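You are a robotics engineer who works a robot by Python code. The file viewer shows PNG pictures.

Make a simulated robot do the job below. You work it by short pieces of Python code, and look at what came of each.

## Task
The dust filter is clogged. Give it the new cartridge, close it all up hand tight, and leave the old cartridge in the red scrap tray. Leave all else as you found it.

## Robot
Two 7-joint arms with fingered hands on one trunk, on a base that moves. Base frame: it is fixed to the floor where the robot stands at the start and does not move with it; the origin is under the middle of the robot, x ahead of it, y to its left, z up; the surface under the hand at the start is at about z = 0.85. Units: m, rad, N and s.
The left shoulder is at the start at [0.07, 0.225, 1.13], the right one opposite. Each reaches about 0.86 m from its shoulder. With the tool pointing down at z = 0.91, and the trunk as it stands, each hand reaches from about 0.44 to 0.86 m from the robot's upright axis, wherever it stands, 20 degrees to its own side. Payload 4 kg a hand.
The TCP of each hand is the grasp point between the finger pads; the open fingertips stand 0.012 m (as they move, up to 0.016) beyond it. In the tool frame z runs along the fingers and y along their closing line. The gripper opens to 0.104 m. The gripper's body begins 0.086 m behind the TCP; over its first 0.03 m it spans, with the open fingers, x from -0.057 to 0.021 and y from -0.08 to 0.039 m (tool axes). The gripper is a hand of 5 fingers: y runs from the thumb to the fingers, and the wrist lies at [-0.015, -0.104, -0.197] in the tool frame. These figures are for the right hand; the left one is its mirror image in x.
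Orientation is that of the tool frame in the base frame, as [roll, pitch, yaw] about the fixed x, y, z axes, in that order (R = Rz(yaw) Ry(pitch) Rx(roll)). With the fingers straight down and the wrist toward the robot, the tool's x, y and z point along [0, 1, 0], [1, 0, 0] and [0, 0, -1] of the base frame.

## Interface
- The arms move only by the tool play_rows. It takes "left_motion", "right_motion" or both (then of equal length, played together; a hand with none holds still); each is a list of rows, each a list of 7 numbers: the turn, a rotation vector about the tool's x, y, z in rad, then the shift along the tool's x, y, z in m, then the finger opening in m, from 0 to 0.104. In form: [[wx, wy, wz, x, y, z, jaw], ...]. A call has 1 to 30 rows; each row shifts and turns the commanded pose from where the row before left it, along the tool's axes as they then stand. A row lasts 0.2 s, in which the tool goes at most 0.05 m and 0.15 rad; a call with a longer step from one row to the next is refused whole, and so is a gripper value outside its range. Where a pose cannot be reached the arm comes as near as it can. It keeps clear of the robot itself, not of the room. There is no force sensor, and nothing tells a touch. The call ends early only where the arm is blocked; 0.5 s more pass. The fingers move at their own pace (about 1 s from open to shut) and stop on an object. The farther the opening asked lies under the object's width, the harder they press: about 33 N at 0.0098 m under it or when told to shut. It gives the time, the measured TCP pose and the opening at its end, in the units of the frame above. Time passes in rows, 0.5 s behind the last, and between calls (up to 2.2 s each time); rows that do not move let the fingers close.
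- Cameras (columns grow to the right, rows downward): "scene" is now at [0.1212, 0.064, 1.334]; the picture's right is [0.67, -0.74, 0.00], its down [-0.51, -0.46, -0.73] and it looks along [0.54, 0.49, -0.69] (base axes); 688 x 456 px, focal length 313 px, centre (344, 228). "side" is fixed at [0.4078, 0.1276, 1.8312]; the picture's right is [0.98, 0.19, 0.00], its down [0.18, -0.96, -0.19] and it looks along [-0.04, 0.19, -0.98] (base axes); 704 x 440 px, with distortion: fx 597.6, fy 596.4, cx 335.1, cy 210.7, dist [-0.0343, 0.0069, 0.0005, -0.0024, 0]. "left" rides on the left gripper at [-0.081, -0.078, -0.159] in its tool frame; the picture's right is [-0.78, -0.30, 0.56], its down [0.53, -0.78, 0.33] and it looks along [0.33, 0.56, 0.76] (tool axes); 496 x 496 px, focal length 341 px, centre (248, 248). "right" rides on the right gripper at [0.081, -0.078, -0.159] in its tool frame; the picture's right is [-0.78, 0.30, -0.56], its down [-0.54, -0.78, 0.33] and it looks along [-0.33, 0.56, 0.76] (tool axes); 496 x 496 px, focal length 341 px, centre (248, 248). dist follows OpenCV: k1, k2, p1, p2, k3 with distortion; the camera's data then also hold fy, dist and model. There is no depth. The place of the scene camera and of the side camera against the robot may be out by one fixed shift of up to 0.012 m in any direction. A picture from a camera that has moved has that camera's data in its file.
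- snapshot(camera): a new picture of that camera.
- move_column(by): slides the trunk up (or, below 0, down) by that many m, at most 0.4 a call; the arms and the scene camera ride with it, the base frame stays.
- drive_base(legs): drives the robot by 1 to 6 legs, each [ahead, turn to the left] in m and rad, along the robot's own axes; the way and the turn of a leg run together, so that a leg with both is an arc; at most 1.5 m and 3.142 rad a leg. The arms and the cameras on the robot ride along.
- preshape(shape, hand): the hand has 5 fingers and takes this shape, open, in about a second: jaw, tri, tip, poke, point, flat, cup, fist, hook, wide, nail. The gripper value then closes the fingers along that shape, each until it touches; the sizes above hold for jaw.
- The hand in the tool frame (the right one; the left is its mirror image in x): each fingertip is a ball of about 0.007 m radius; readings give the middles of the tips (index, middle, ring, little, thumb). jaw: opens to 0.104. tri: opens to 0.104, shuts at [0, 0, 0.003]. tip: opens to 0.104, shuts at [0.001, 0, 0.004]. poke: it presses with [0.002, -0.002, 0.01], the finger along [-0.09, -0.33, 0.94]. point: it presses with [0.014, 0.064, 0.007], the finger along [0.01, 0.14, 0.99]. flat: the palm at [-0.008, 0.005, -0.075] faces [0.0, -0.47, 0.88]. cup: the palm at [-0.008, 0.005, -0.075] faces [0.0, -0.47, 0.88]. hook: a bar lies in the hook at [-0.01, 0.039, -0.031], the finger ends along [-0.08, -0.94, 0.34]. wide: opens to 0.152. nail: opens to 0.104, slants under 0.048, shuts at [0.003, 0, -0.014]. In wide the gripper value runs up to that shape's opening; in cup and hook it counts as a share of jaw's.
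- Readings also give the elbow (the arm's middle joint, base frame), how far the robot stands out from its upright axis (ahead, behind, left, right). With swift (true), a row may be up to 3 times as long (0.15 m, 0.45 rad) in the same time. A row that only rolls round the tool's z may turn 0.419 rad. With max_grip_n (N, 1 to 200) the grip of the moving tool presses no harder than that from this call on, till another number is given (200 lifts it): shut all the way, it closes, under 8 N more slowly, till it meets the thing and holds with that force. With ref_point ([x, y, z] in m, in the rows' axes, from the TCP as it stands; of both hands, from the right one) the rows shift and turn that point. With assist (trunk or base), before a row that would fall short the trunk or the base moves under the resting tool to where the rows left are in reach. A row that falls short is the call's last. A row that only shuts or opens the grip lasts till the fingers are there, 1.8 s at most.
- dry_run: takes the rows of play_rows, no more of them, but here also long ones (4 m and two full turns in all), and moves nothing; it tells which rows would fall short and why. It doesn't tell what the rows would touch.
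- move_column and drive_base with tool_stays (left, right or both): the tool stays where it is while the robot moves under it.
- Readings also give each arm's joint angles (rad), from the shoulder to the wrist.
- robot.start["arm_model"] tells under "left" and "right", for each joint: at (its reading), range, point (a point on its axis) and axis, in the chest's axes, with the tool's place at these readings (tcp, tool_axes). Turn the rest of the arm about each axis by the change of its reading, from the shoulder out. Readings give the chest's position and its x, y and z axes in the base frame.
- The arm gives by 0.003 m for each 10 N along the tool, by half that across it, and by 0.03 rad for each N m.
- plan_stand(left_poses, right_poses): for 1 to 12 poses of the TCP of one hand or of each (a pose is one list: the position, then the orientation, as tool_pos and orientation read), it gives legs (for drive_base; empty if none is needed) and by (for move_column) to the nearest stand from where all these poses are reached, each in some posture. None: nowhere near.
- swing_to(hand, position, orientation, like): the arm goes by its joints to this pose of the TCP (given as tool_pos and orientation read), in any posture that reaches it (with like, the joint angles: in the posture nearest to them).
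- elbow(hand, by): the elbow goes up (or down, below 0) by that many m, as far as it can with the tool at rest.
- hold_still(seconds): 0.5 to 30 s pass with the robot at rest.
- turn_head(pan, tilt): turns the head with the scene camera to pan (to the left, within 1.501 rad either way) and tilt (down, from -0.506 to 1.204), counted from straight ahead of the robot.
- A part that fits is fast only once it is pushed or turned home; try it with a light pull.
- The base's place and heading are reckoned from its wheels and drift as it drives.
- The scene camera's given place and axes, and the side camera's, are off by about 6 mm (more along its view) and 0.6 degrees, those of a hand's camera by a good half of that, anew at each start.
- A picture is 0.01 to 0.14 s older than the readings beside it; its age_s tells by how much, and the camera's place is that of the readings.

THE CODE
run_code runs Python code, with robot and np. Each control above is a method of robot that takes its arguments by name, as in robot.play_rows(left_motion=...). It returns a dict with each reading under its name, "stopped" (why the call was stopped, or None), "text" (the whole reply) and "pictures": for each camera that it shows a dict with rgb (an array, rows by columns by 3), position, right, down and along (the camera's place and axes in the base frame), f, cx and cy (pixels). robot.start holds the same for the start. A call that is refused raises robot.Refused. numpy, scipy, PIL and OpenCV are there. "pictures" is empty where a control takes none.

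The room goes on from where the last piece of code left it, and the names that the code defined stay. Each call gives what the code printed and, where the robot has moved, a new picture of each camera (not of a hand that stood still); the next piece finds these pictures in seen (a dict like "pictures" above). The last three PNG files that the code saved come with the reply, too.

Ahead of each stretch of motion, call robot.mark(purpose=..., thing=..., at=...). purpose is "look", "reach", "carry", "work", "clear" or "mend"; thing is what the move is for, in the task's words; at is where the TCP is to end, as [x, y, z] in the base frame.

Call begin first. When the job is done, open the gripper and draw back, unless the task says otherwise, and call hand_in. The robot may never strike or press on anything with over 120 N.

Request:
begin()

```text
The code runs in /workdir/runs/start0.
time: 0.0
left_tool_pos: [0.3237, 0.3582, 1.1551]
left_orientation: [-3.141, 0.0, 1.571]
left_gripper_width: 0.1034
left_shape: jaw
left_fingertips: [[-0.0056, 0.0579, 0.0032], [0.0111, 0.059, 0.0038], [0.0281, 0.0602, 0.0], [0.0428, 0.0568, -0.0195], [0.0004, -0.059, 0.0014]]
left_joint angles: [0.92, 1.466, 0.117, 2.272, 1.752, -1.936, 0.744]
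left_elbow: [0.1094, 0.553, 1.1264]
right_tool_pos: [0.4816, 0.0479, 1.1227]
right_orientation: [3.142, 0.0, 1.57]
right_gripper_width: 0.1037
right_shape: jaw
right_fingertips: [[0.0055, 0.058, 0.003], [-0.0109, 0.0587, 0.0045], [-0.0278, 0.0598, 0.0003], [-0.0432, 0.0571, -0.0191], [-0.0011, -0.0593, 0.002]]
right_joint angles: [2.066, 0.215, -1.504, 1.742, -1.71, 1.628, -1.625]
right_elbow: [0.3561, -0.2744, 1.2899]
trunk travel left (down, up): [-0.625, 0.315]
robot x, y, heading: [0.0015, -0.002, -0.004]
stands out: [0.557, 0.27, 0.626, 0.329]
chest position: [-0.0004, 0.0002, 1.1308]
chest axes: [[1.0, 0.0, -0.0001], [0.0, 1.0, -0.0002], [0.0001, 0.0002, 1.0]]
head pan, tilt: [0.733, 0.757]
at 0 s; pictures: scene, right, left, side
```

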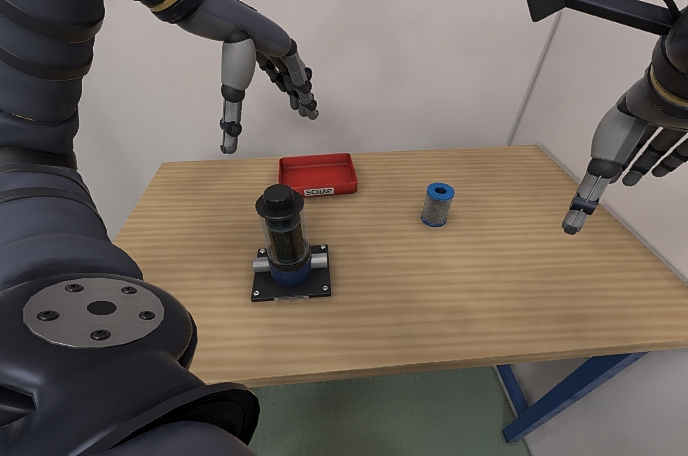

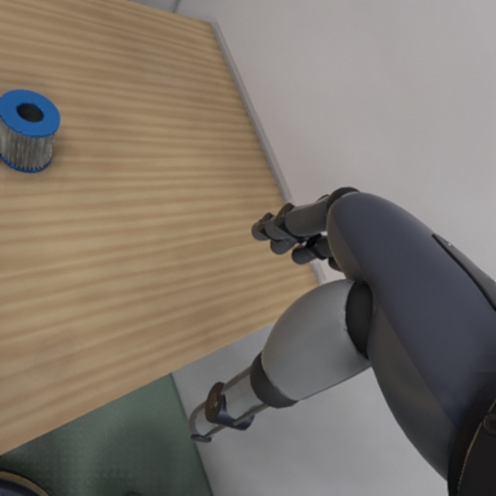

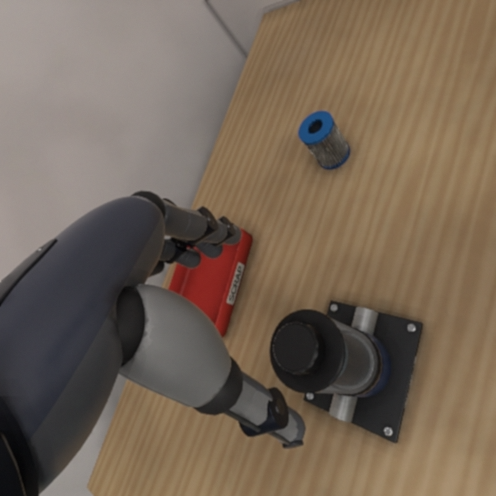

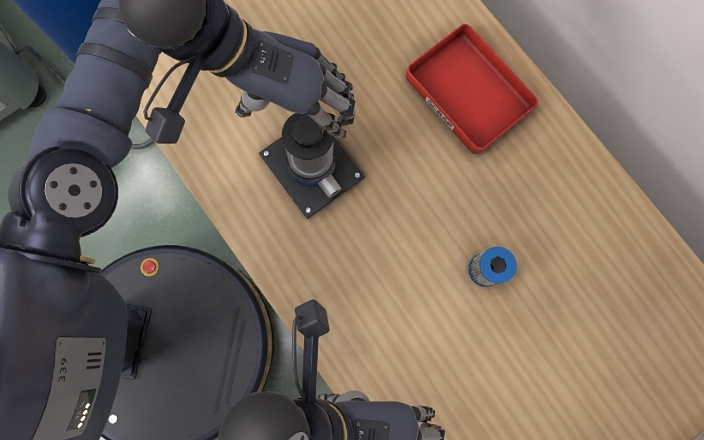

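```python
import numpy as np, cv2
from PIL import Image
S=robot.start
print(S.keys())
for k,v in S['pictures'].items():
    print(k,{a:(b if a!='rgb' else b.shape) for a,b in v.items()})
def crop(p,x0,y0,x1,y1,s,name):
    im=Image.fromarray(p['rgb'] if isinstance(p,dict) else p).crop((x0,y0,x1,y1)); im=im.resize((int(im.width*s),int(im.height*s)),Image.BICUBIC); im.save(name)
P=S['pictures']
crop(P['scene'],230,170,350,320,7,'a.png')
crop(P['left'],250,280,440,460,5,'b.png')
crop(P['side'],240,90,390,230,6,'c.png')
print(S['arm_model'])
```

```text
dict_keys(['stopped', 'text', 'time', 'left_tool_pos', 'left_orientation', 'left_gripper_width', 'left_shape', 'left_fingertips', 'left_joint angles', 'left_elbow', 'right_tool_pos', 'right_orientation', 'right_gripper_width', 'right_shape', 'right_fingertips', 'right_joint angles', 'right_elbow', 'trunk travel left (down, up)', 'robot x, y, heading', 'stands out', 'chest position', 'chest axes', 'head pan, tilt', 'pictures', 'arm_model'])
scene {'position': array([0.1212, 0.064 , 1.334 ]), 'right': array([ 0.6695, -0.7428,  0.    ]), 'down': array([-0.5103, -0.46  , -0.7266]), 'along': array([ 0.5398,  0.4864, -0.687 ]), 'f': 313.4, 'cx': 344.0, 'cy': 228.0, 'age_s': 0.022, 'rgb': (456, 688, 3)}
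right {'position': array([0.402 , 0.1291, 1.2825]), 'right': array([ 0.298 , -0.7765,  0.5552]), 'down': array([-0.7772, -0.5351, -0.3312]), 'along': array([ 0.5543, -0.3328, -0.7629]), 'f': 341.3, 'cx': 248.0, 'cy': 248.0, 'age_s': 0.045, 'rgb': (496, 496, 3)}
left {'position': array([0.2442, 0.2796, 1.3134]), 'right': array([-0.2964, -0.777 , -0.5554]), 'down': array([-0.7767,  0.5344, -0.3331]), 'along': array([ 0.5556,  0.3328, -0.7619]), 'f': 341.3, 'cx': 248.0, 'cy': 248.0, 'age_s': 0.037, 'rgb': (496, 496, 3)}
side {'position': array([0.4078, 0.1276, 1.8312]), 'right': array([0.9822, 0.1881, 0.    ]), 'down': array([ 0.1846, -0.9642, -0.1904]), 'along': array([-0.0358,  0.187 , -0.9817]), 'f': 597.6, 'cx': 335.1, 'cy': 210.7, 'fy': 596.4, 'dist': array([-0.0343,  0.0069,  0.0005, -0.0024,  0.    ]), 'model': 'radial', 'age_s': 0.085, 'rgb': (440, 704, 3)}
{'left': {'at': [0.91979, 1.46573, 0.11781, 2.27224, 1.75266, -1.93522, 0.74386], 'range': [[-1.15192, 2.96706], [-0.40143, 2.56563], [-2.56563, 2.56563], [0.03491, 2.51327], [-2.86234, 2.86234], [-2.00713, 2.00713], [-3.00197, 3.00197]], 'point': [[0.0698, 0.1548, 0.0001], [0.0698, 0.2248, 0.0001], [0.0781, 0.3232, -0.0062], [0.1076, 0.5532, -0.0036], [0.1486, 0.5058, 0.0759], [0.2192, 0.3725, 0.2231], [0.2523, 0.3725, 0.1792]], 'axis': [[0.0, -1.0, -0.0002], [0.6058, -0.0001, 0.7956], [-0.0835, -0.9945, 0.0634], [0.8569, -0.1041, -0.5049], [-0.3347, 0.6325, -0.6985], [-0.5405, -0.7361, -0.4075], [-0.6019, -0.0001, 0.7986]], 'slides': [False, False, False, False, False, False, False], 'tcp': [0.3236, 0.3575, 0.0259], 'tool_axes': [[-0.0003, 1.0, -0.0001], [1.0, 0.0003, 0.0001], [0.0001, -0.0001, -1.0]]}, 'right': {'at': [2.06595, 0.2145, -1.50378, 1.74114, -1.70955, 1.62874, -1.6242], 'range': [[-1.15192, 2.96706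], [-0.40143, 2.56563], [-2.56563, 2.56563], [0.03491, 2.51327], [-2.86234, 2.86234], [-2.00713, 2.00713], [-3.00197, 3.00197]], 'point': [[0.0698, -0.1552, 0.0], [0.0698, -0.2252, 0.0], [0.1549, -0.2463, 0.046], [0.3566, -0.276, 0.1565], [0.3748, -0.178, 0.174], [0.3763, 0.0322, 0.1906], [0.4094, 0.0322, 0.1467]], 'axis': [[0.0, -1.0, -0.0002], [0.4752, 0.0002, -0.8799], [0.8597, -0.2129, 0.4643], [-0.4867, -0.0656, 0.8711], [0.007, 0.9969, 0.079], [-0.7978, 0.0532, -0.6006], [0.6015, 0.0009, -0.7989]], 'slides': [False, False, False, False, False, False, False], 'tcp': [0.4806, 0.0474, -0.0066], 'tool_axes': [[-0.0007, 1.0, 0.0007], [1.0, 0.0007, -0.0004], [-0.0004, 0.0007, -1.0]]}}
at 0 s; pictures: a.png, b.png, c.png
```

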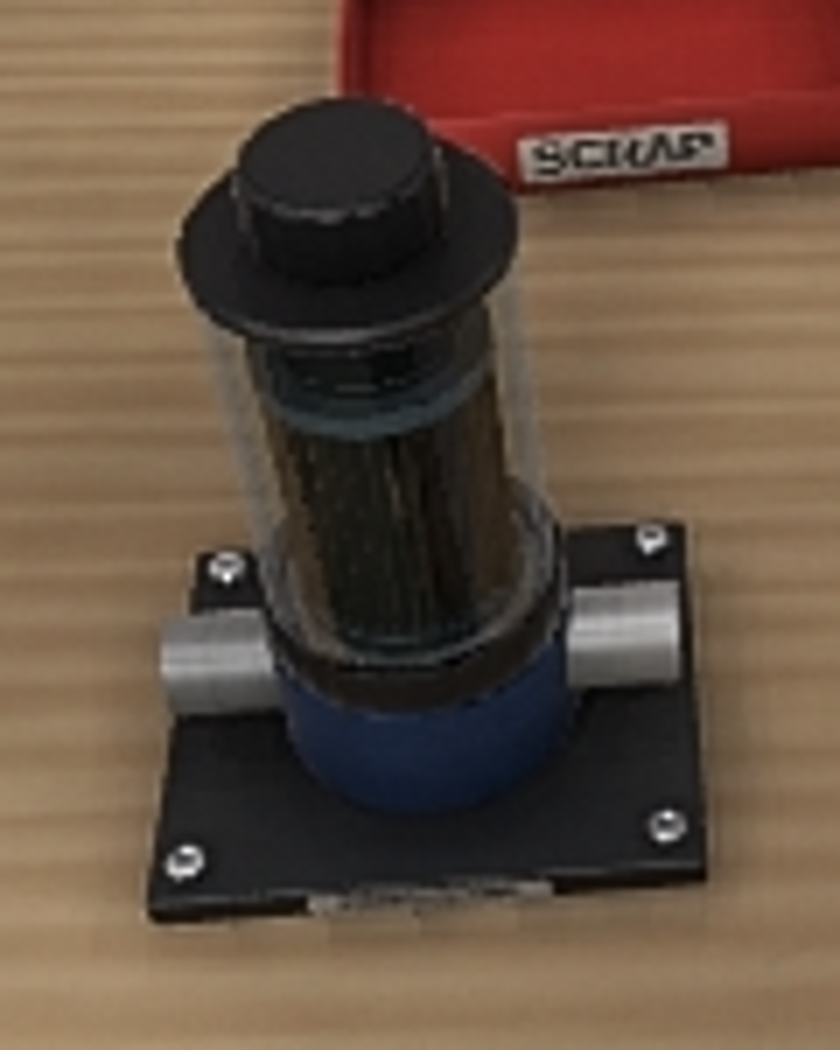

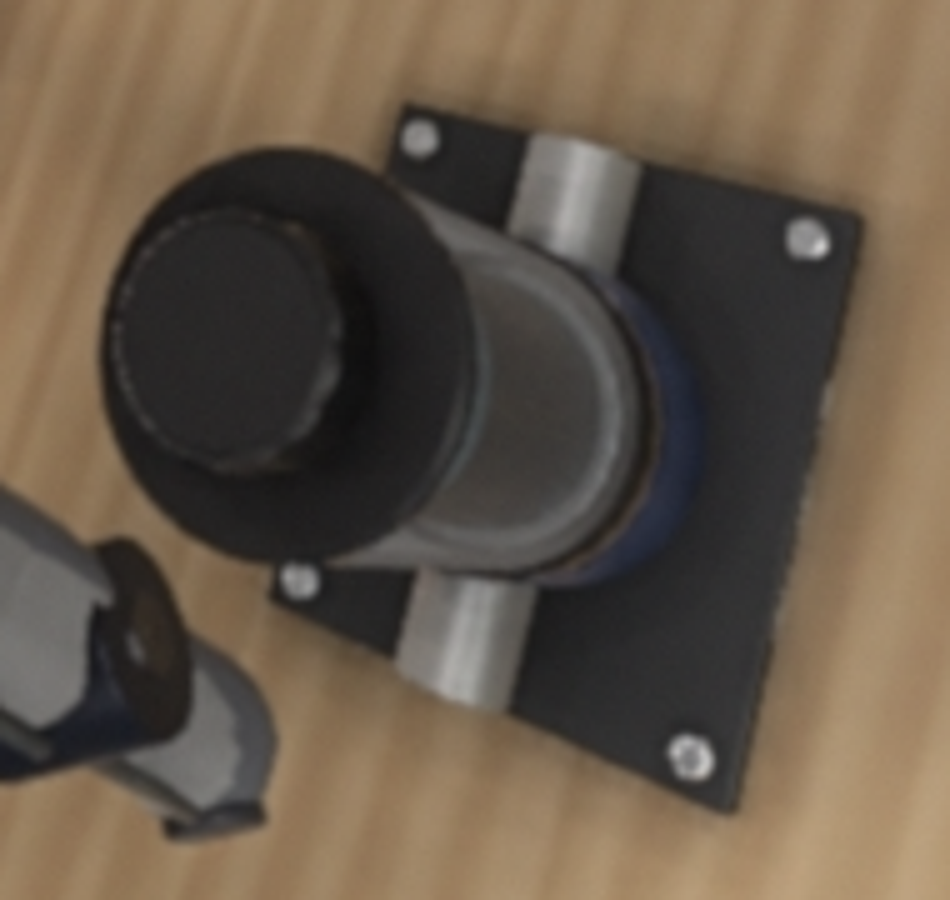

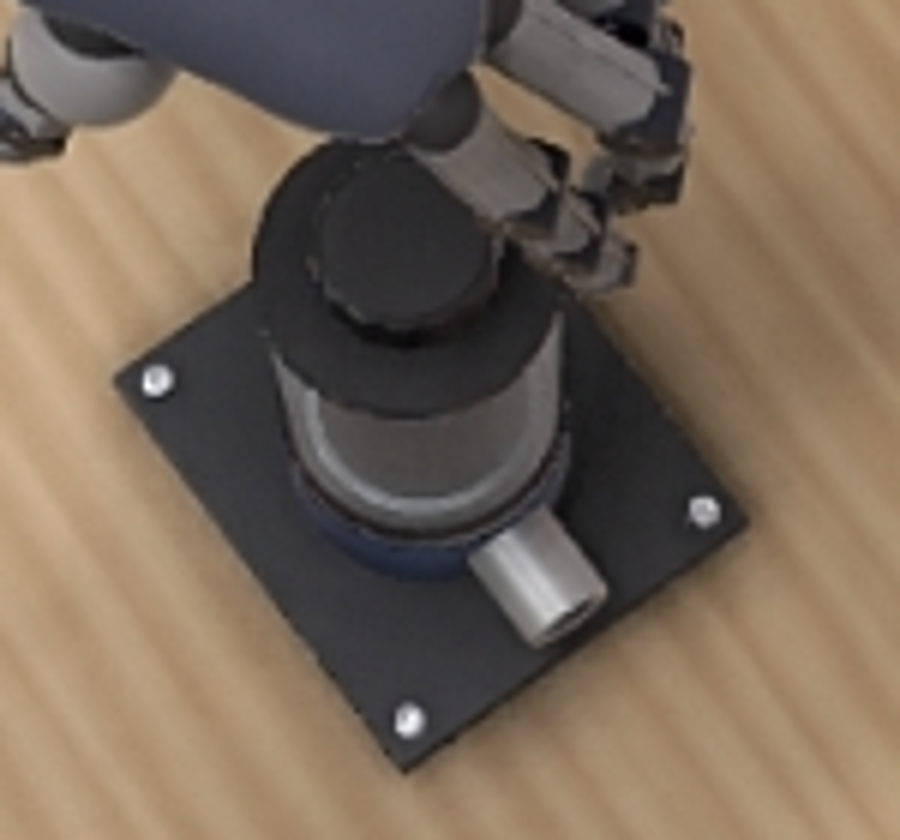

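```python
def snap(c):
    r=robot.snapshot(camera=c); return r['pictures'][c]
def avg(c,n=6):
    ps=[snap(c) for i in range(n)]
    p=dict(ps[-1]); p['rgb']=np.clip(np.mean([q['rgb'].astype(float) for q in ps],0),0,255).astype(np.uint8); return p
def gam(a,g=0.55):
    a=a['rgb'] if isinstance(a,dict) else a
    return (255*(a/255.)**g).astype(np.uint8)
A={c:avg(c) for c in ['scene','left','side','right']}
crop(gam(A['scene']),240,175,340,310,8,'a.png')
crop(A['scene'],410,170,470,240,12,'b.png')
crop(gam(A['left']),250,280,440,460,5,'c.png')
print(robot.snapshot(camera='scene')['text'])
```

```text
taken
at 0 s; pictures: a.png, b.png, c.png
```

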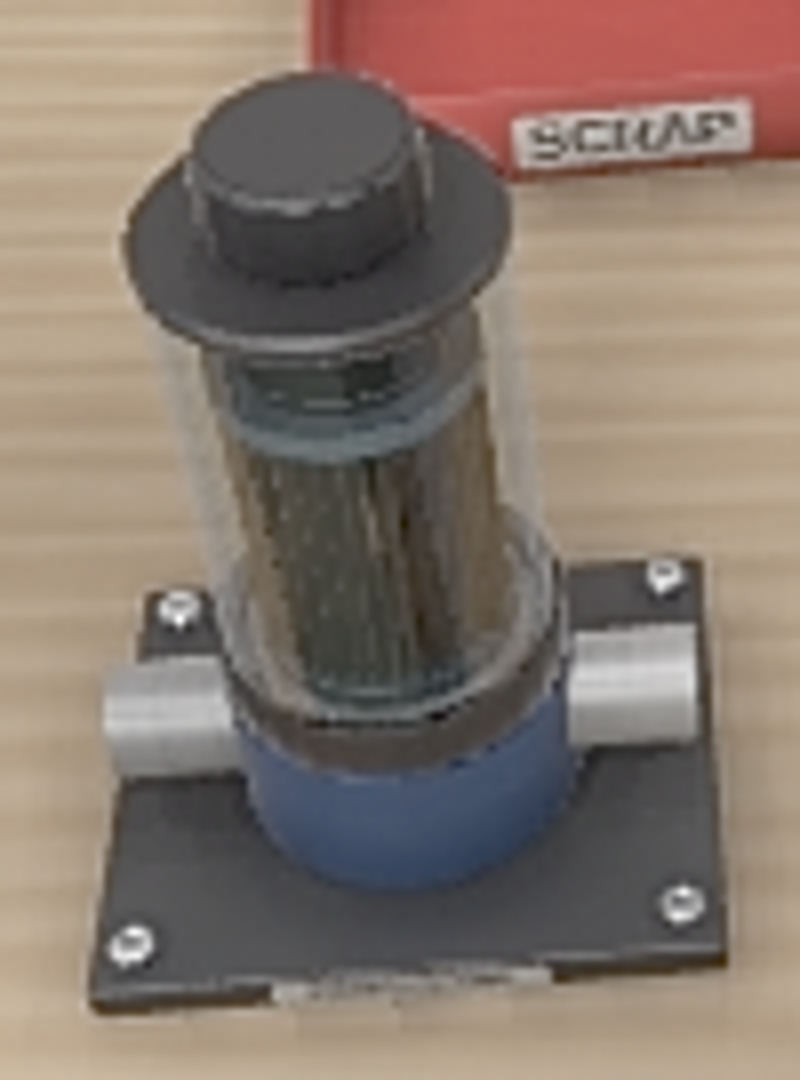

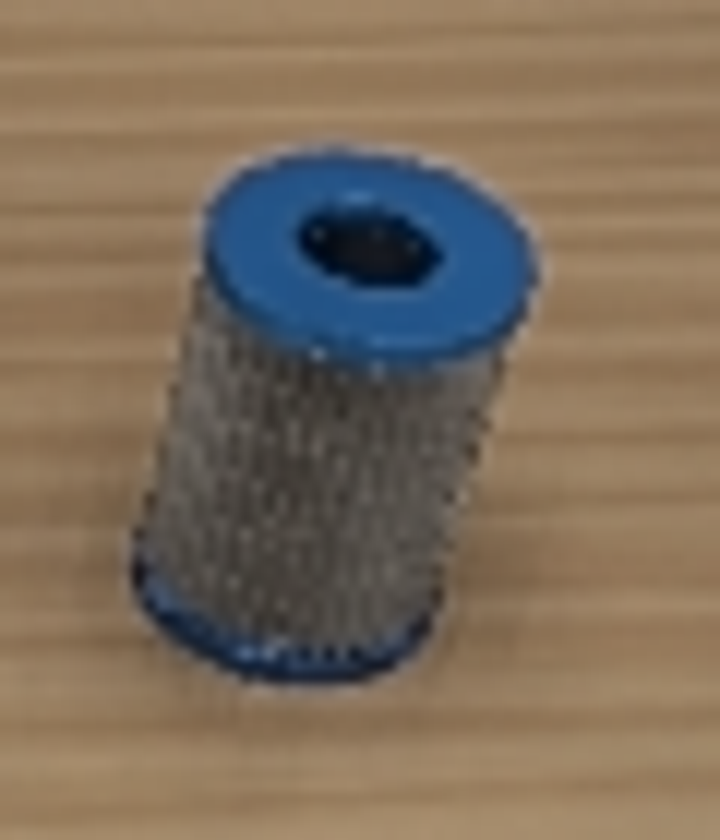

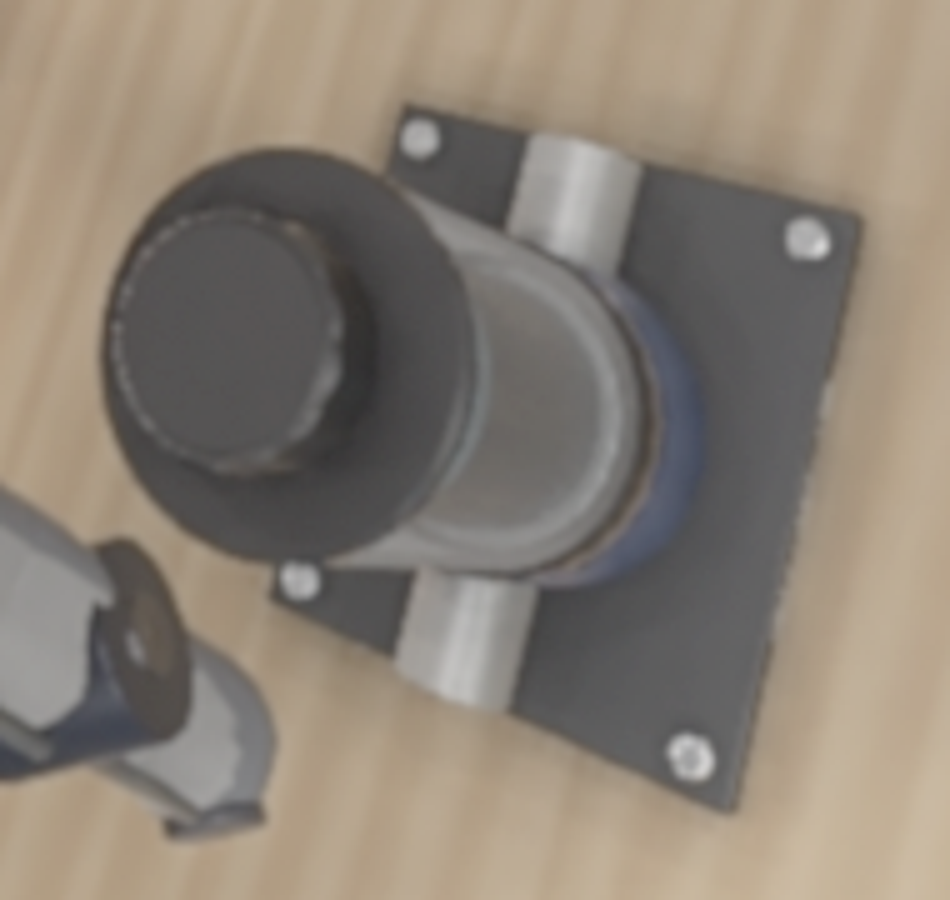

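```python
from scipy.spatial.transform import Rotation as Rot
from scipy.optimize import least_squares
def ray(p,u,v):
    fx=p['f']; fy=p.get('fy',fx)
    if 'dist' in p:
        K=np.array([[fx,0,p['cx']],[0,fy,p['cy']],[0,0,1]])
        x,y=cv2.undistortPoints(np.array([[[u,v]]],float),K,np.array(p['dist']))[0,0]
    else: x,y=(u-p['cx'])/fx,(v-p['cy'])/fy
    d=x*np.array(p['right'])+y*np.array(p['down'])+np.array(p['along']); return np.array(p['position']),d/np.linalg.norm(d)
def proj(p,X):
    X=np.atleast_2d(X)-p['position']
    z=X@p['along']; x=X@p['right']/z; y=X@p['down']/z
    if 'dist' in p:
        k1,k2,p1,p2,k3=p['dist']; r2=x*x+y*y; s=1+k1*r2+k2*r2*r2+k3*r2**3
        x,y=x*s+2*p1*x*y+p2*(r2+2*x*x), y*s+p1*(r2+2*y*y)+2*p2*x*y
    return np.c_[p['f']*x+p['cx'],p.get('fy',p['f'])*y+p['cy']]
def onz(p,u,v,z):
    o,d=ray(p,u,v); return o+d*(z-o[2])/d[2]
def tri(obs):
    M=np.zeros((3,3));b=np.zeros(3)
    for p,u,v in obs:
        o,d=ray(p,u,v); Q=np.eye(3)-np.outer(d,d); M+=Q;b+=Q@o
    X=np.linalg.solve(M,b)
    return X,[np.round(proj(p,X)[0]-[u,v],1) for p,u,v in obs]
np.set_printoptions(precision=4,suppress=True,linewidth=160)
sc=lambda x,y:(A['scene'],240+x/8,175+y/8)
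lf=lambda x,y:(A['left'],250+x/5,280+y/5)
sd=lambda x,y:(A['side'],240+x/6,90+y/6)
pts={'front-left':[sc(130,945),lf(690,757),sd(157,381)],
'front-right':[sc(682,903),lf(807,239),sd(408,720)],
'back-right':[sc(664,577),lf(420,138),sd(704,511)],
'back-left':[sc(179,607),lf(299,580)],
'knob':[sc(305,140),lf(226,338),sd(407,238)]}
for k,o in pts.items():
    print(k,*tri(o))
    if len(o)==3: print('    ',tri(o[:2])[0],tri(o[1:])[0],tri([o[0],o[2]])[0])
crop(A['left'],285,100,365,180,10,'a.png')
crop(A['side'],455,230,535,300,10,'b.png')
crop(A['right'],0,80,80,180,9,'c.png')
```

```text
front-left [0.2488 0.3816 0.8942] [array([-2. , -0.5]), array([ 5.9, -0.7]), array([ 2.4, -1.5])]
     [0.2525 0.3899 0.8801] [0.2496 0.377  0.9172] [0.2478 0.3755 0.9001]
front-right [0.3335 0.3046 0.8907] [array([-2.6,  0.4]), array([ 6.2, -3.6]), array([ 2.4, -2.6])]
     [0.3398 0.3112 0.8768] [0.3321 0.307  0.8837] [0.3319 0.2972 0.9008]
back-right [0.3988 0.3749 0.8902] [array([-2.3,  0.4]), array([ 3.3, -3.9]), array([ 1. , -1.9])]
     [0.4045 0.3813 0.8799] [0.398  0.3779 0.8839] [0.3985 0.3691 0.8962]
back-left [0.3173 0.4578 0.8855] [array([-1.8,  0.3]), array([ 0.3, -3. ])]
knob [0.3233 0.3778 1.063 ] [array([-2.5,  0.1]), array([ 2.9, -4.6]), array([ 0.6, -0.9])]
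     [0.3256 0.3814 1.0592] [0.3221 0.3797 1.061 ] [0.324  0.3747 1.0648]
at 0 s; pictures: a.png, b.png, c.png
```

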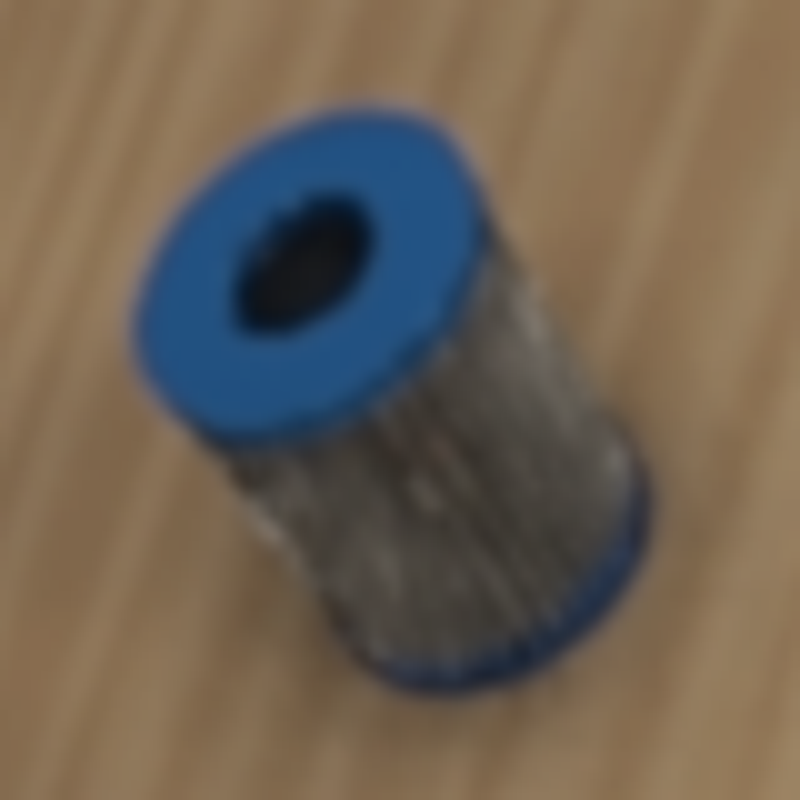

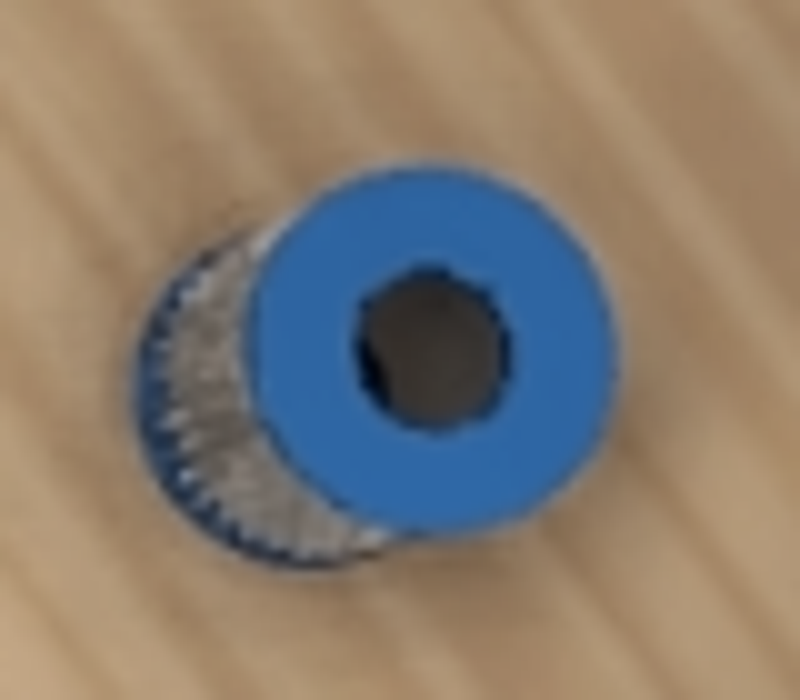

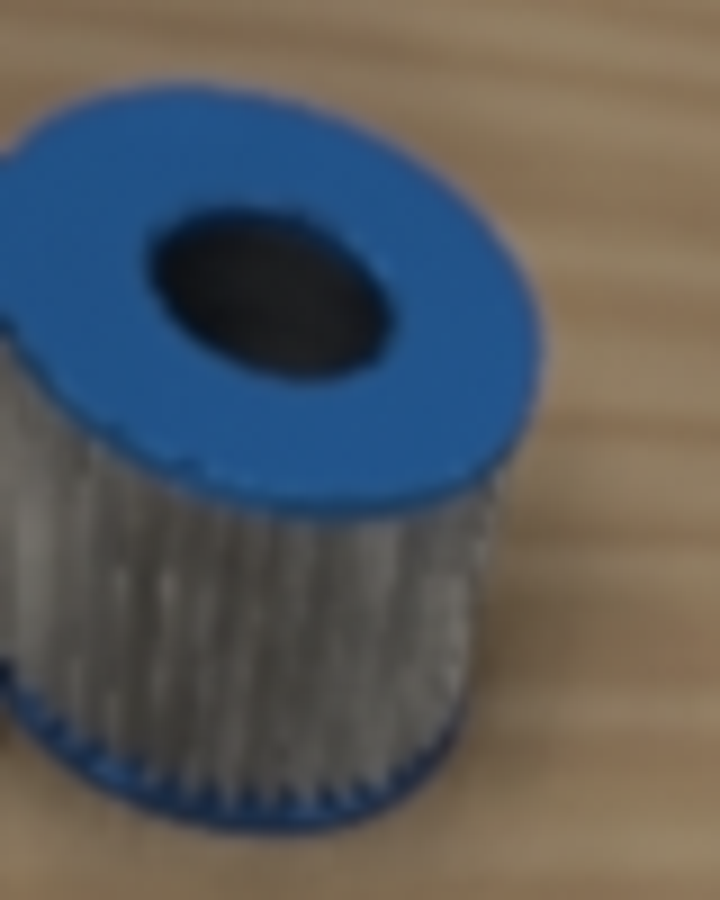

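```python
from PIL import ImageDraw
def pose(r,h): return np.array(r[h+'_tool_pos'],float),Rot.from_euler('xyz',r[h+'_orientation']).as_matrix()
def tips(r,h):
    p,R=pose(r,h); return p+np.array(r[h+'_fingertips'])@R.T
def view(p,box,s,name=None,pts=None,curves=None,g=0.7,grid=0):
    x0,y0,x1,y1=box
    im=Image.fromarray(gam(p,g)).crop(box); im=im.resize((int(im.width*s),int(im.height*s)),Image.BICUBIC)
    d=ImageDraw.Draw(im)
    if grid:
        for x in range(-(-x0//grid)*grid,x1,grid): d.line([((x-x0)*s,0),((x-x0)*s,8)],fill='yellow'); d.text(((x-x0)*s+2,8),str(x),fill='yellow')
        for y in range(-(-y0//grid)*grid,y1,grid): d.line([(0,(y-y0)*s),(8,(y-y0)*s)],fill='yellow'); d.text((10,(y-y0)*s),str(y),fill='yellow')
    if pts is not None:
        for u,v in proj(p,pts):
            x,y=(u-x0)*s,(v-y0)*s; d.line([(x-6,y),(x+6,y)],fill='red'); d.line([(x,y-6),(x,y+6)],fill='red')
    for c in curves or []:
        q=(proj(p,c)-[x0,y0])*s
        for x,y in q: d.ellipse([x-1,y-1,x+1,y+1],fill='lime')
    if name: im.save(name)
    return im
def tile(ims,name,cols=None):
    cols=cols or len(ims); rows=[ims[i:i+cols] for i in range(0,len(ims),cols)]
    W=max(sum(i.width for i in r) for r in rows); H=sum(max(i.height for i in r) for r in rows)
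    o=Image.new('RGB',(W,H)); y=0
    for r in rows:
        x=0
        for i in r: o.paste(i,(x,y)); x+=i.width
        y+=max(i.height for i in r)
    o.save(name)
TT=np.r_[tips(S,'left'),tips(S,'right')]
tile([view(A['scene'],(205,70,335,170),6,pts=TT),view(A['scene'],(550,130,688,250),6,pts=TT)],'a.png')
tile([view(A['left'],(150,190,260,290),6,pts=TT),view(A['left'],(230,370,320,460),6,pts=TT),view(A['right'],(240,190,340,290),6,pts=TT),view(A['right'],(175,370,265,460),6,pts=TT)],'b.png',2)
tile([view(A['side'],(220,60,370,160),6,pts=TT),view(A['side'],(395,15,545,165),6)],'c.png')
```

```text
at 0 s; pictures: a.png, b.png, c.png
```

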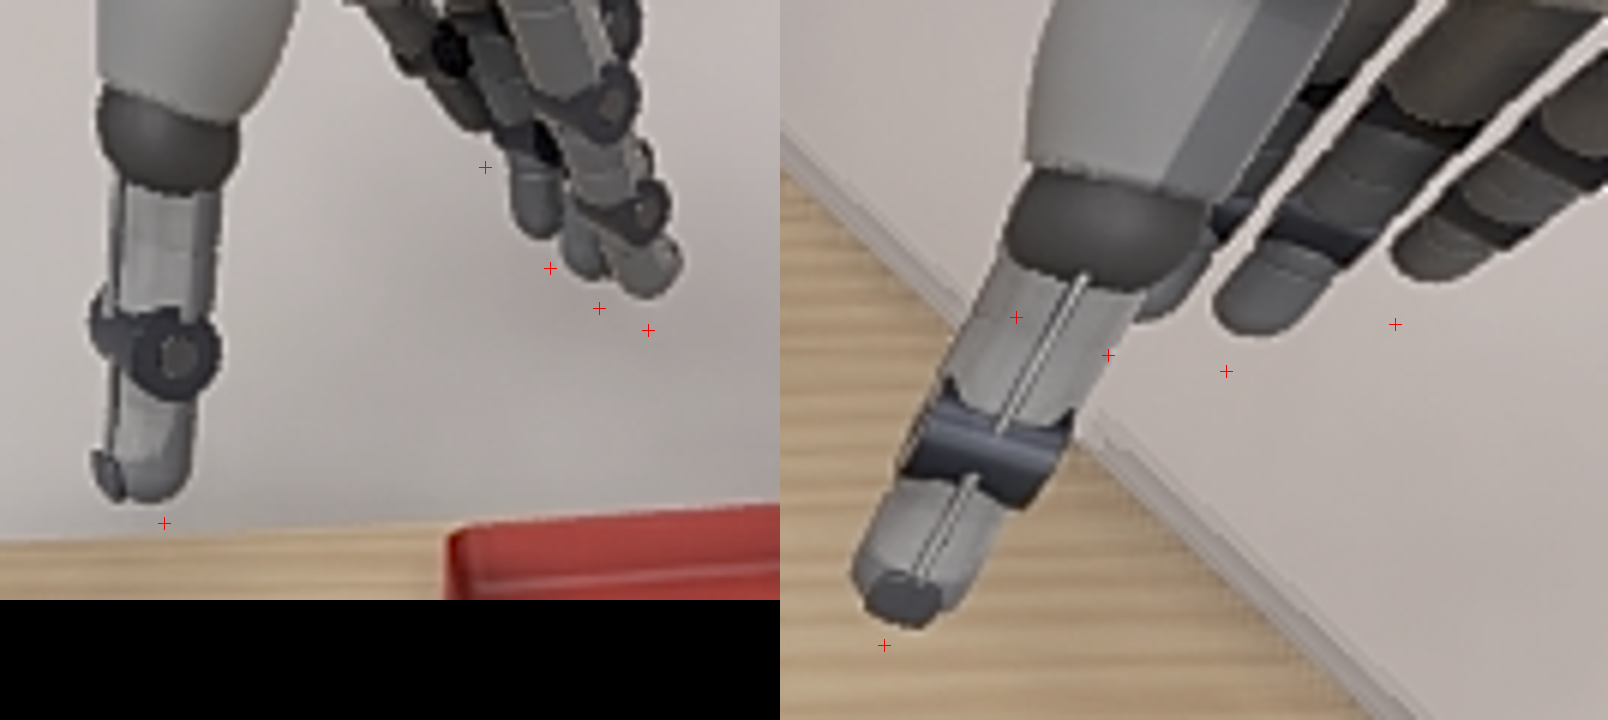

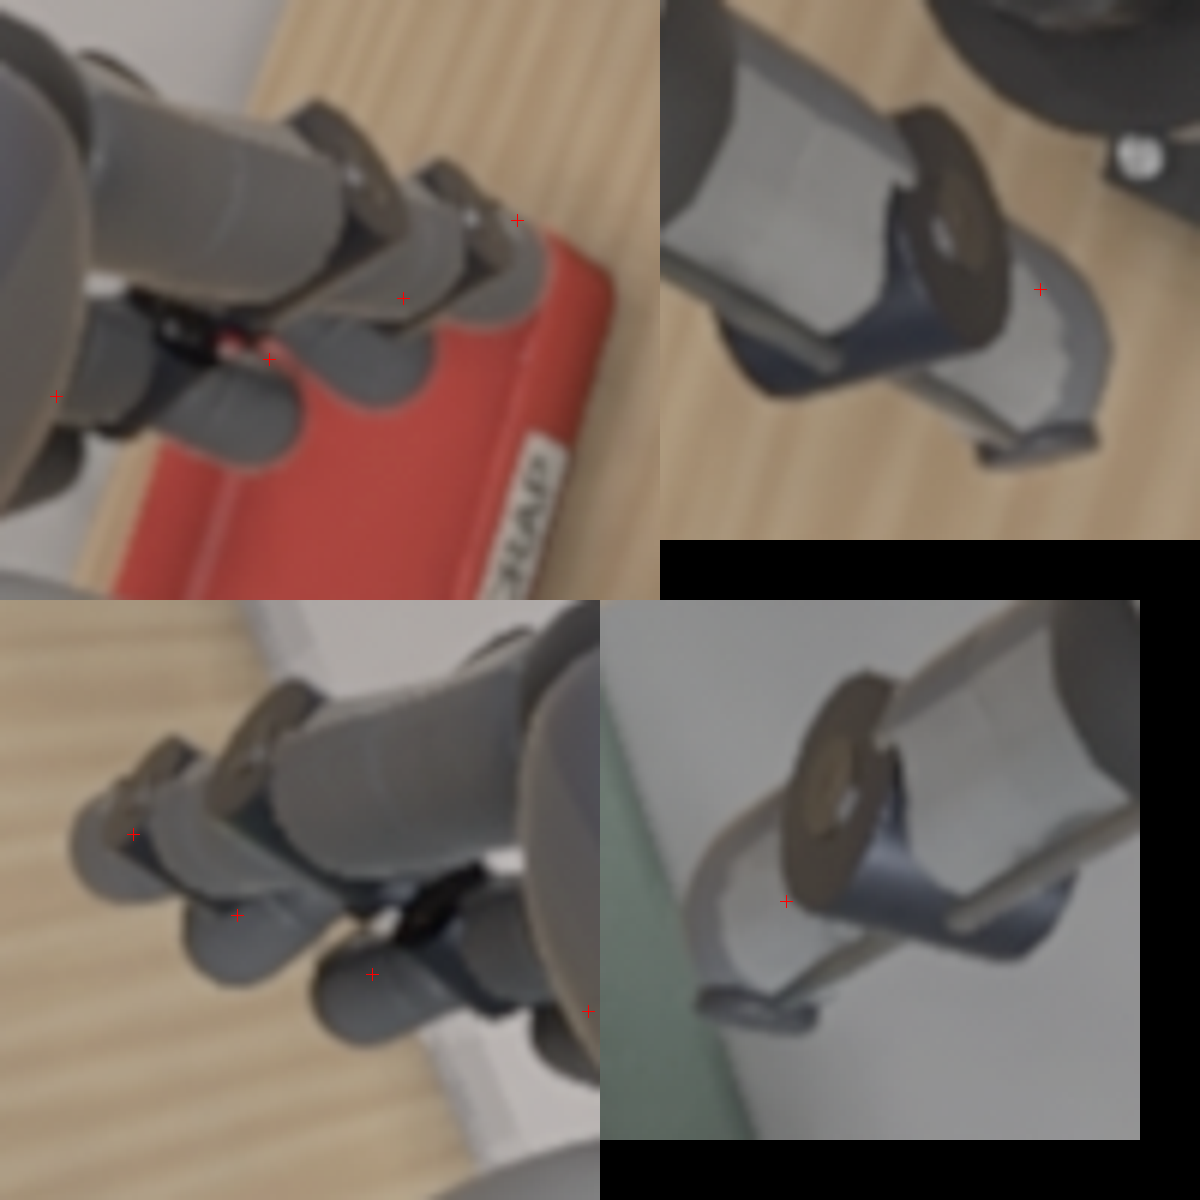

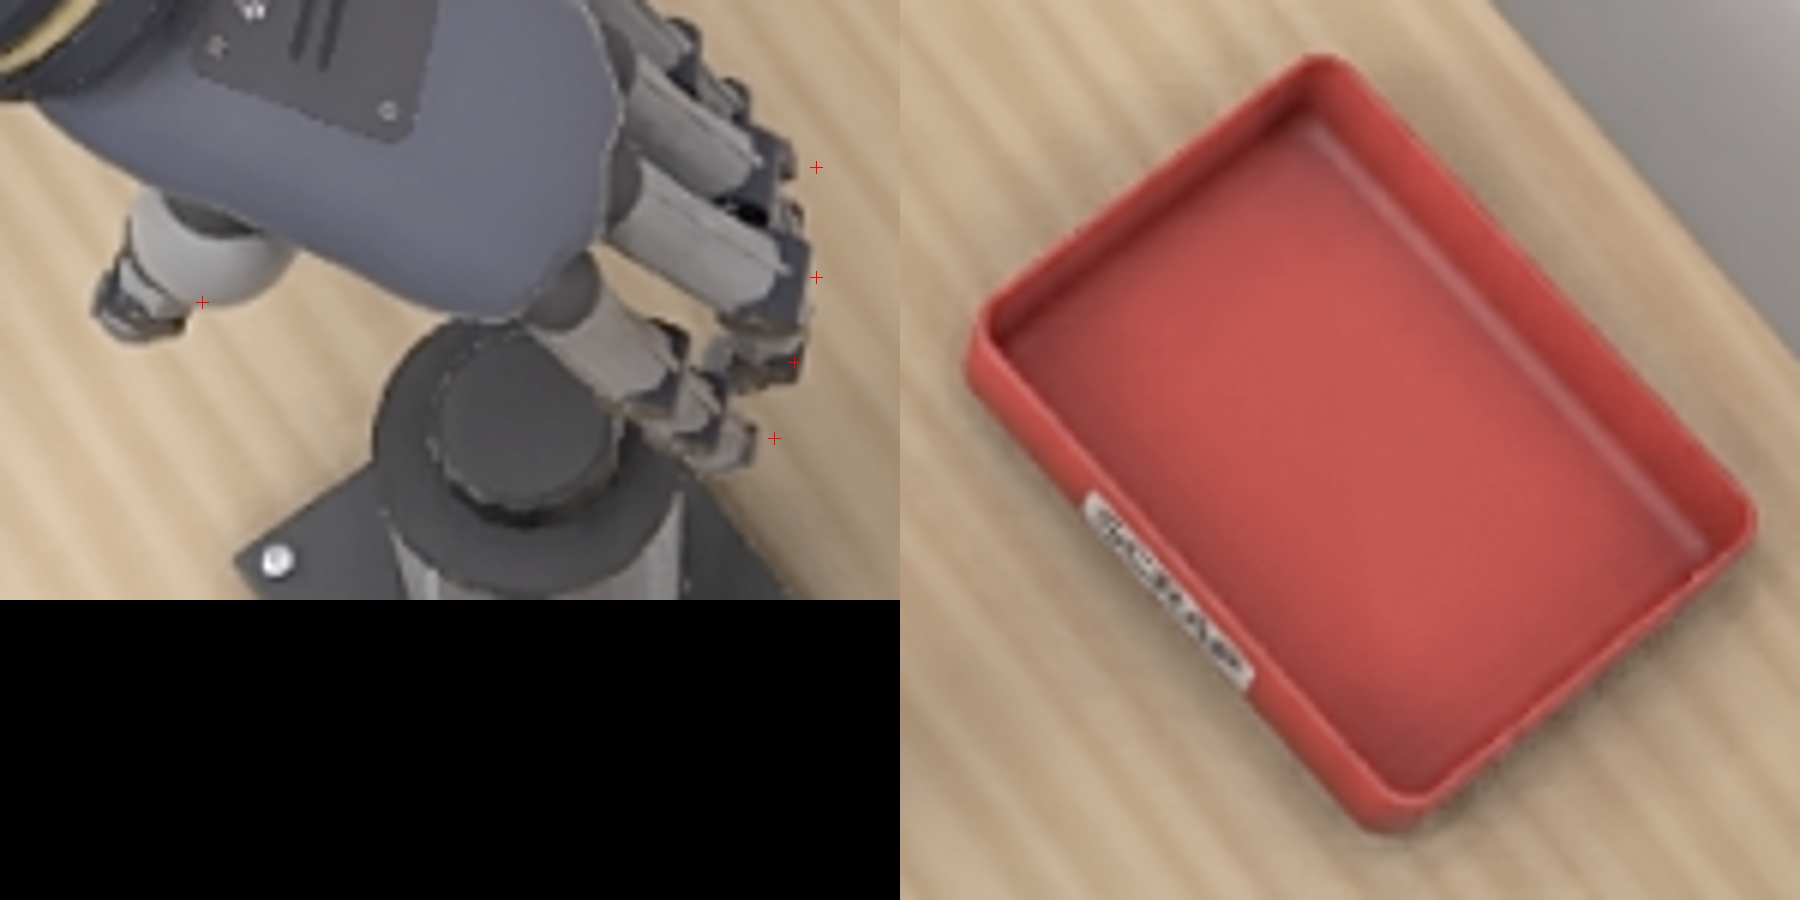

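```python
CAMS=['scene','side','left','right']
CE={c:np.zeros(6) for c in CAMS}
for c in A: A[c]['name']=c
def corr(p,e=None):
    e=CE[p['name']] if e is None else e
    M=np.c_[p['right'],p['down'],p['along']]
    U,_,Vt=np.linalg.svd(M); M=U@Vt
    q=dict(p); q['position']=p['position']+M@e[:3]; M2=M@Rot.from_rotvec(e[3:]).as_matrix()
    q['right'],q['down'],q['along']=M2.T; return q
OB=[]  # (picture, name or known xyz, u, v, sigma)
def ob(p,k,box,s,x,y,sig=0.5): OB.append((p,k,box[0]+x/s,box[1]+y/s,sig))
for k,o in pts.items():
    for p,u,v in o: OB.append((p,k,u,v,0.4))
TL,TR=tips(S,'left'),tips(S,'right')
for i,(x,y) in {4:(157,470),0:(645,268),1:(588,250),2:(536,213)}.items(): ob(A['scene'],TL[i],(205,70),6,x,y,1.2)
for i,(x,y) in {4:(125,572),2:(475,298),3:(647,248)}.items(): ob(A['scene'],TR[i],(550,130),6,x,y,1.5)
for i,(x,y) in {0:(488,268),1:(377,348),2:(245,412)}.items(): ob(A['left'],TL[i],(150,190),6,x,y,1.5)
ob(A['left'],TL[4],(230,370),6,373,350,2)
for i,(x,y) in {0:(132,243),1:(242,328),2:(368,391)}.items(): ob(A['right'],TR[i],(240,190),6,x,y,1.5)
ob(A['right'],TR[4],(175,370),6,165,315,2)
ob(A['side'],TL[0],(220,60),6,722,445,1.5)
ob(A['scene'],'new',(410,170),12,371,247,0.4); ob(A['left'],'new',(285,100),10,305,264,0.4); ob(A['side'],'new',(455,230),10,434,348,0.4); ob(A['right'],'new',(0,80),9,272,292,0.5)
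tile([view(A['scene'],(270,145,370,205),8,grid=10),view(A['left'],(200,220,270,345),6,grid=10)],'a.png')
tile([view(A['scene'],(520,130,560,170),10,grid=10),view(A['left'],(245,0,285,40),10,grid=10),view(A['right'],(190,0,230,40),10,grid=10),view(A['scene'],(145,145,185,185),10,grid=10),view(A['left'],(70,456,110,496),10,grid=10),view(A['side'],(664,400,704,440),10,grid=10)],'b.png',3)
```

```text
at 0 s; pictures: a.png, b.png
```

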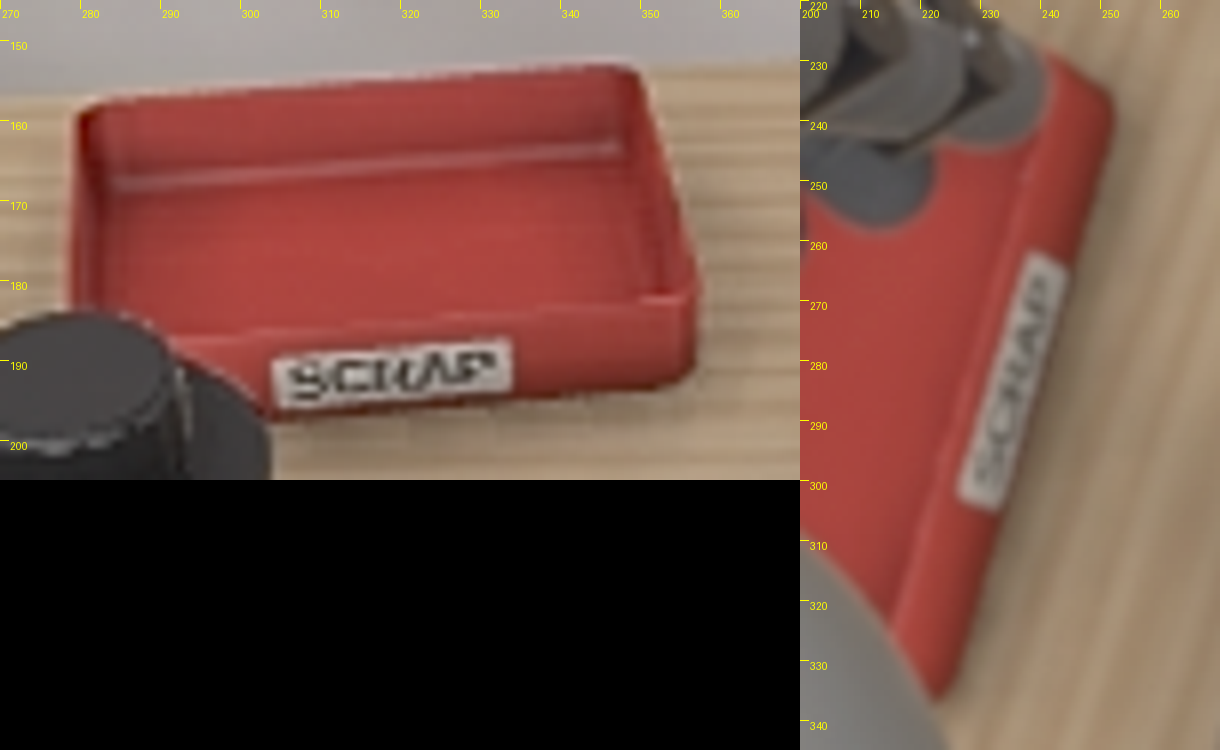

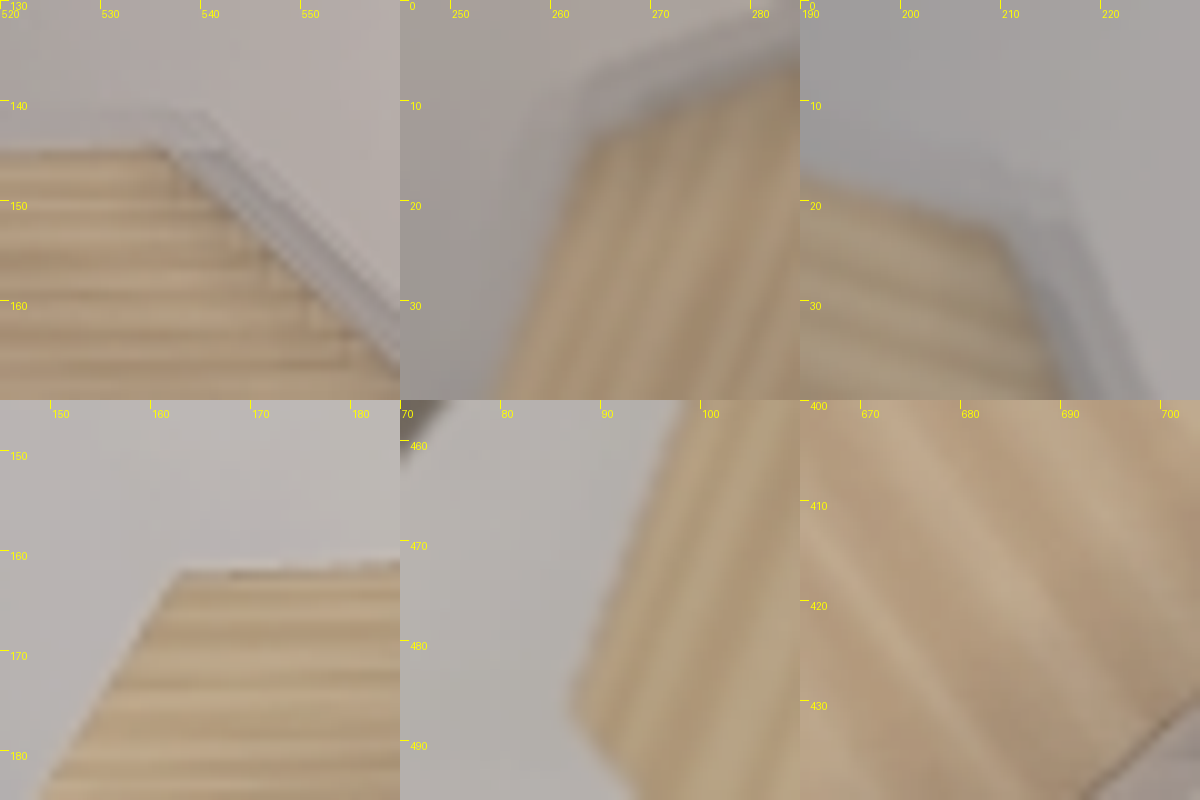

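```python
OB+= [(A['scene'],'tc1',536,144.7,0.7),(A['left'],'tc1',263.8,13.8,0.8),(A['right'],'tc1',210,23,0.8),(A['scene'],'tc2',163,162.2,0.6),(A['left'],'tc2',86.5,486.8,0.8)]
ob(A['scene'],'labS',(270,145),8,275,385); ob(A['scene'],'labP',(270,145),8,512,365)
ob(A['left'],'labS',(200,220),6,178,503); ob(A['left'],'labP',(200,220),6,249,257)
ob(A['side'],'labS',(395,15),6,190,500,0.7); ob(A['side'],'labP',(395,15),6,350,682,0.7)
PT={}
CONS=[lambda Q:(Q['front-left'][2]-Q['front-right'][2])/3e-4,lambda Q:(Q['back-left'][2]-Q['front-right'][2])/3e-4,lambda Q:(Q['back-right'][2]-Q['front-right'][2])/3e-4,
 lambda Q:(Q['tc1'][2]-Q['tc2'][2])/5e-4,lambda Q:(Q['labS'][2]-Q['labP'][2])/5e-4,
 lambda Q:((Q['front-left']+Q['back-right']-Q['back-left']-Q['front-right'])[:2])/5e-4,
 lambda Q:(((Q['front-left']+Q['back-right']+Q['back-left']+Q['front-right'])/4-Q['knob'])[:2])/1e-3,
 lambda Q:(Q['front-left'][2]-Q['tc1'][2]-0.011)/0.004]
def bundle(verbose=True):
    names=sorted({o[1] for o in OB if isinstance(o[1],str)})
    for n in names:
        if n not in PT:
            oo=[(corr(p),u,v) for p,k,u,v,s in OB if isinstance(k,str) and k==n]
            PT[n]=tri(oo)[0]
    x0=np.r_[np.concatenate([CE[c] for c in CAMS]),np.concatenate([PT[n] for n in names])]
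    sg={'scene':[.007,.007,.009,.007,.007,.007],'side':[.007,.007,.009,.007,.007,.007],'left':[.0025,.0025,.003,.004,.004,.004],'right':[.0025,.0025,.003,.004,.004,.004]}
    def f(x,det=False):
        E={c:x[6*i:6*i+6] for i,c in enumerate(CAMS)}; Q={n:x[24+3*i:27+3*i] for i,n in enumerate(names)}
        r=[];cache={}
        for p,k,u,v,s in OB:
            if id(p) not in cache: cache[id(p)]=corr(p,E[p['name']])
            e=proj(cache[id(p)],Q[k] if isinstance(k,str) else k)[0]-[u,v]; r+=list(e/s)
            if det and np.abs(e/s).max()>1.8: print('  res',p['name'],k,e.round(1))
        for c in CAMS: r+=list(E[c]/sg[c])
        for c in CONS: r+=list(np.atleast_1d(c(Q)))
        return np.array(r)
    s=least_squares(f,x0,x_scale=1e-3); C=np.sqrt(np.diag(np.linalg.inv(s.jac.T@s.jac)))
    for i,c in enumerate(CAMS): CE[c]=s.x[6*i:6*i+6]
    for i,n in enumerate(names): PT[n]=s.x[24+3*i:27+3*i]
    if verbose:
        f(s.x,True); print('cost',2*s.cost,len(s.fun)-len(x0))
        for c in CAMS: print(c,CE[c])
        for i,n in enumerate(names): print(n,PT[n],C[24+3*i:27+3*i])
bundle()
```

```text
cost 35.85600973177395 70
scene [ 0.0016  0.0085  0.005  -0.0065 -0.0035  0.004 ]
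side [0.0038 0.0001 0.0022 0.0009 0.0095 0.0054]
left [ 0.0014 -0.0045 -0.002   0.0043  0.0044  0.0043]
right [ 0.0007 -0.0008  0.0003  0.0021 -0.001  -0.0016]
back-left [0.322  0.4653 0.86  ] [0.001  0.0016 0.0025]
back-right [0.4104 0.3824 0.8599] [0.0012 0.0013 0.0025]
front-left [0.2532 0.3917 0.8599] [0.0009 0.0013 0.0025]
front-right [0.3416 0.3089 0.86  ] [0.001  0.001  0.0025]
knob [0.332  0.3869 1.0389] [0.0008 0.0011 0.0016]
labP [0.558  0.4911 0.8635] [0.0021 0.002  0.0031]
labS [0.5034 0.5378 0.8634] [0.0018 0.0023 0.0031]
new [0.6468 0.2658 0.9257] [0.002  0.001  0.0024]
tc1 [1.1469 0.208  0.8469] [0.0082 0.002  0.0044]
tc2 [0.348  0.9596 0.8469] [0.0023 0.0076 0.0044]
at 0 s; pictures: none, as the robot has not moved
```

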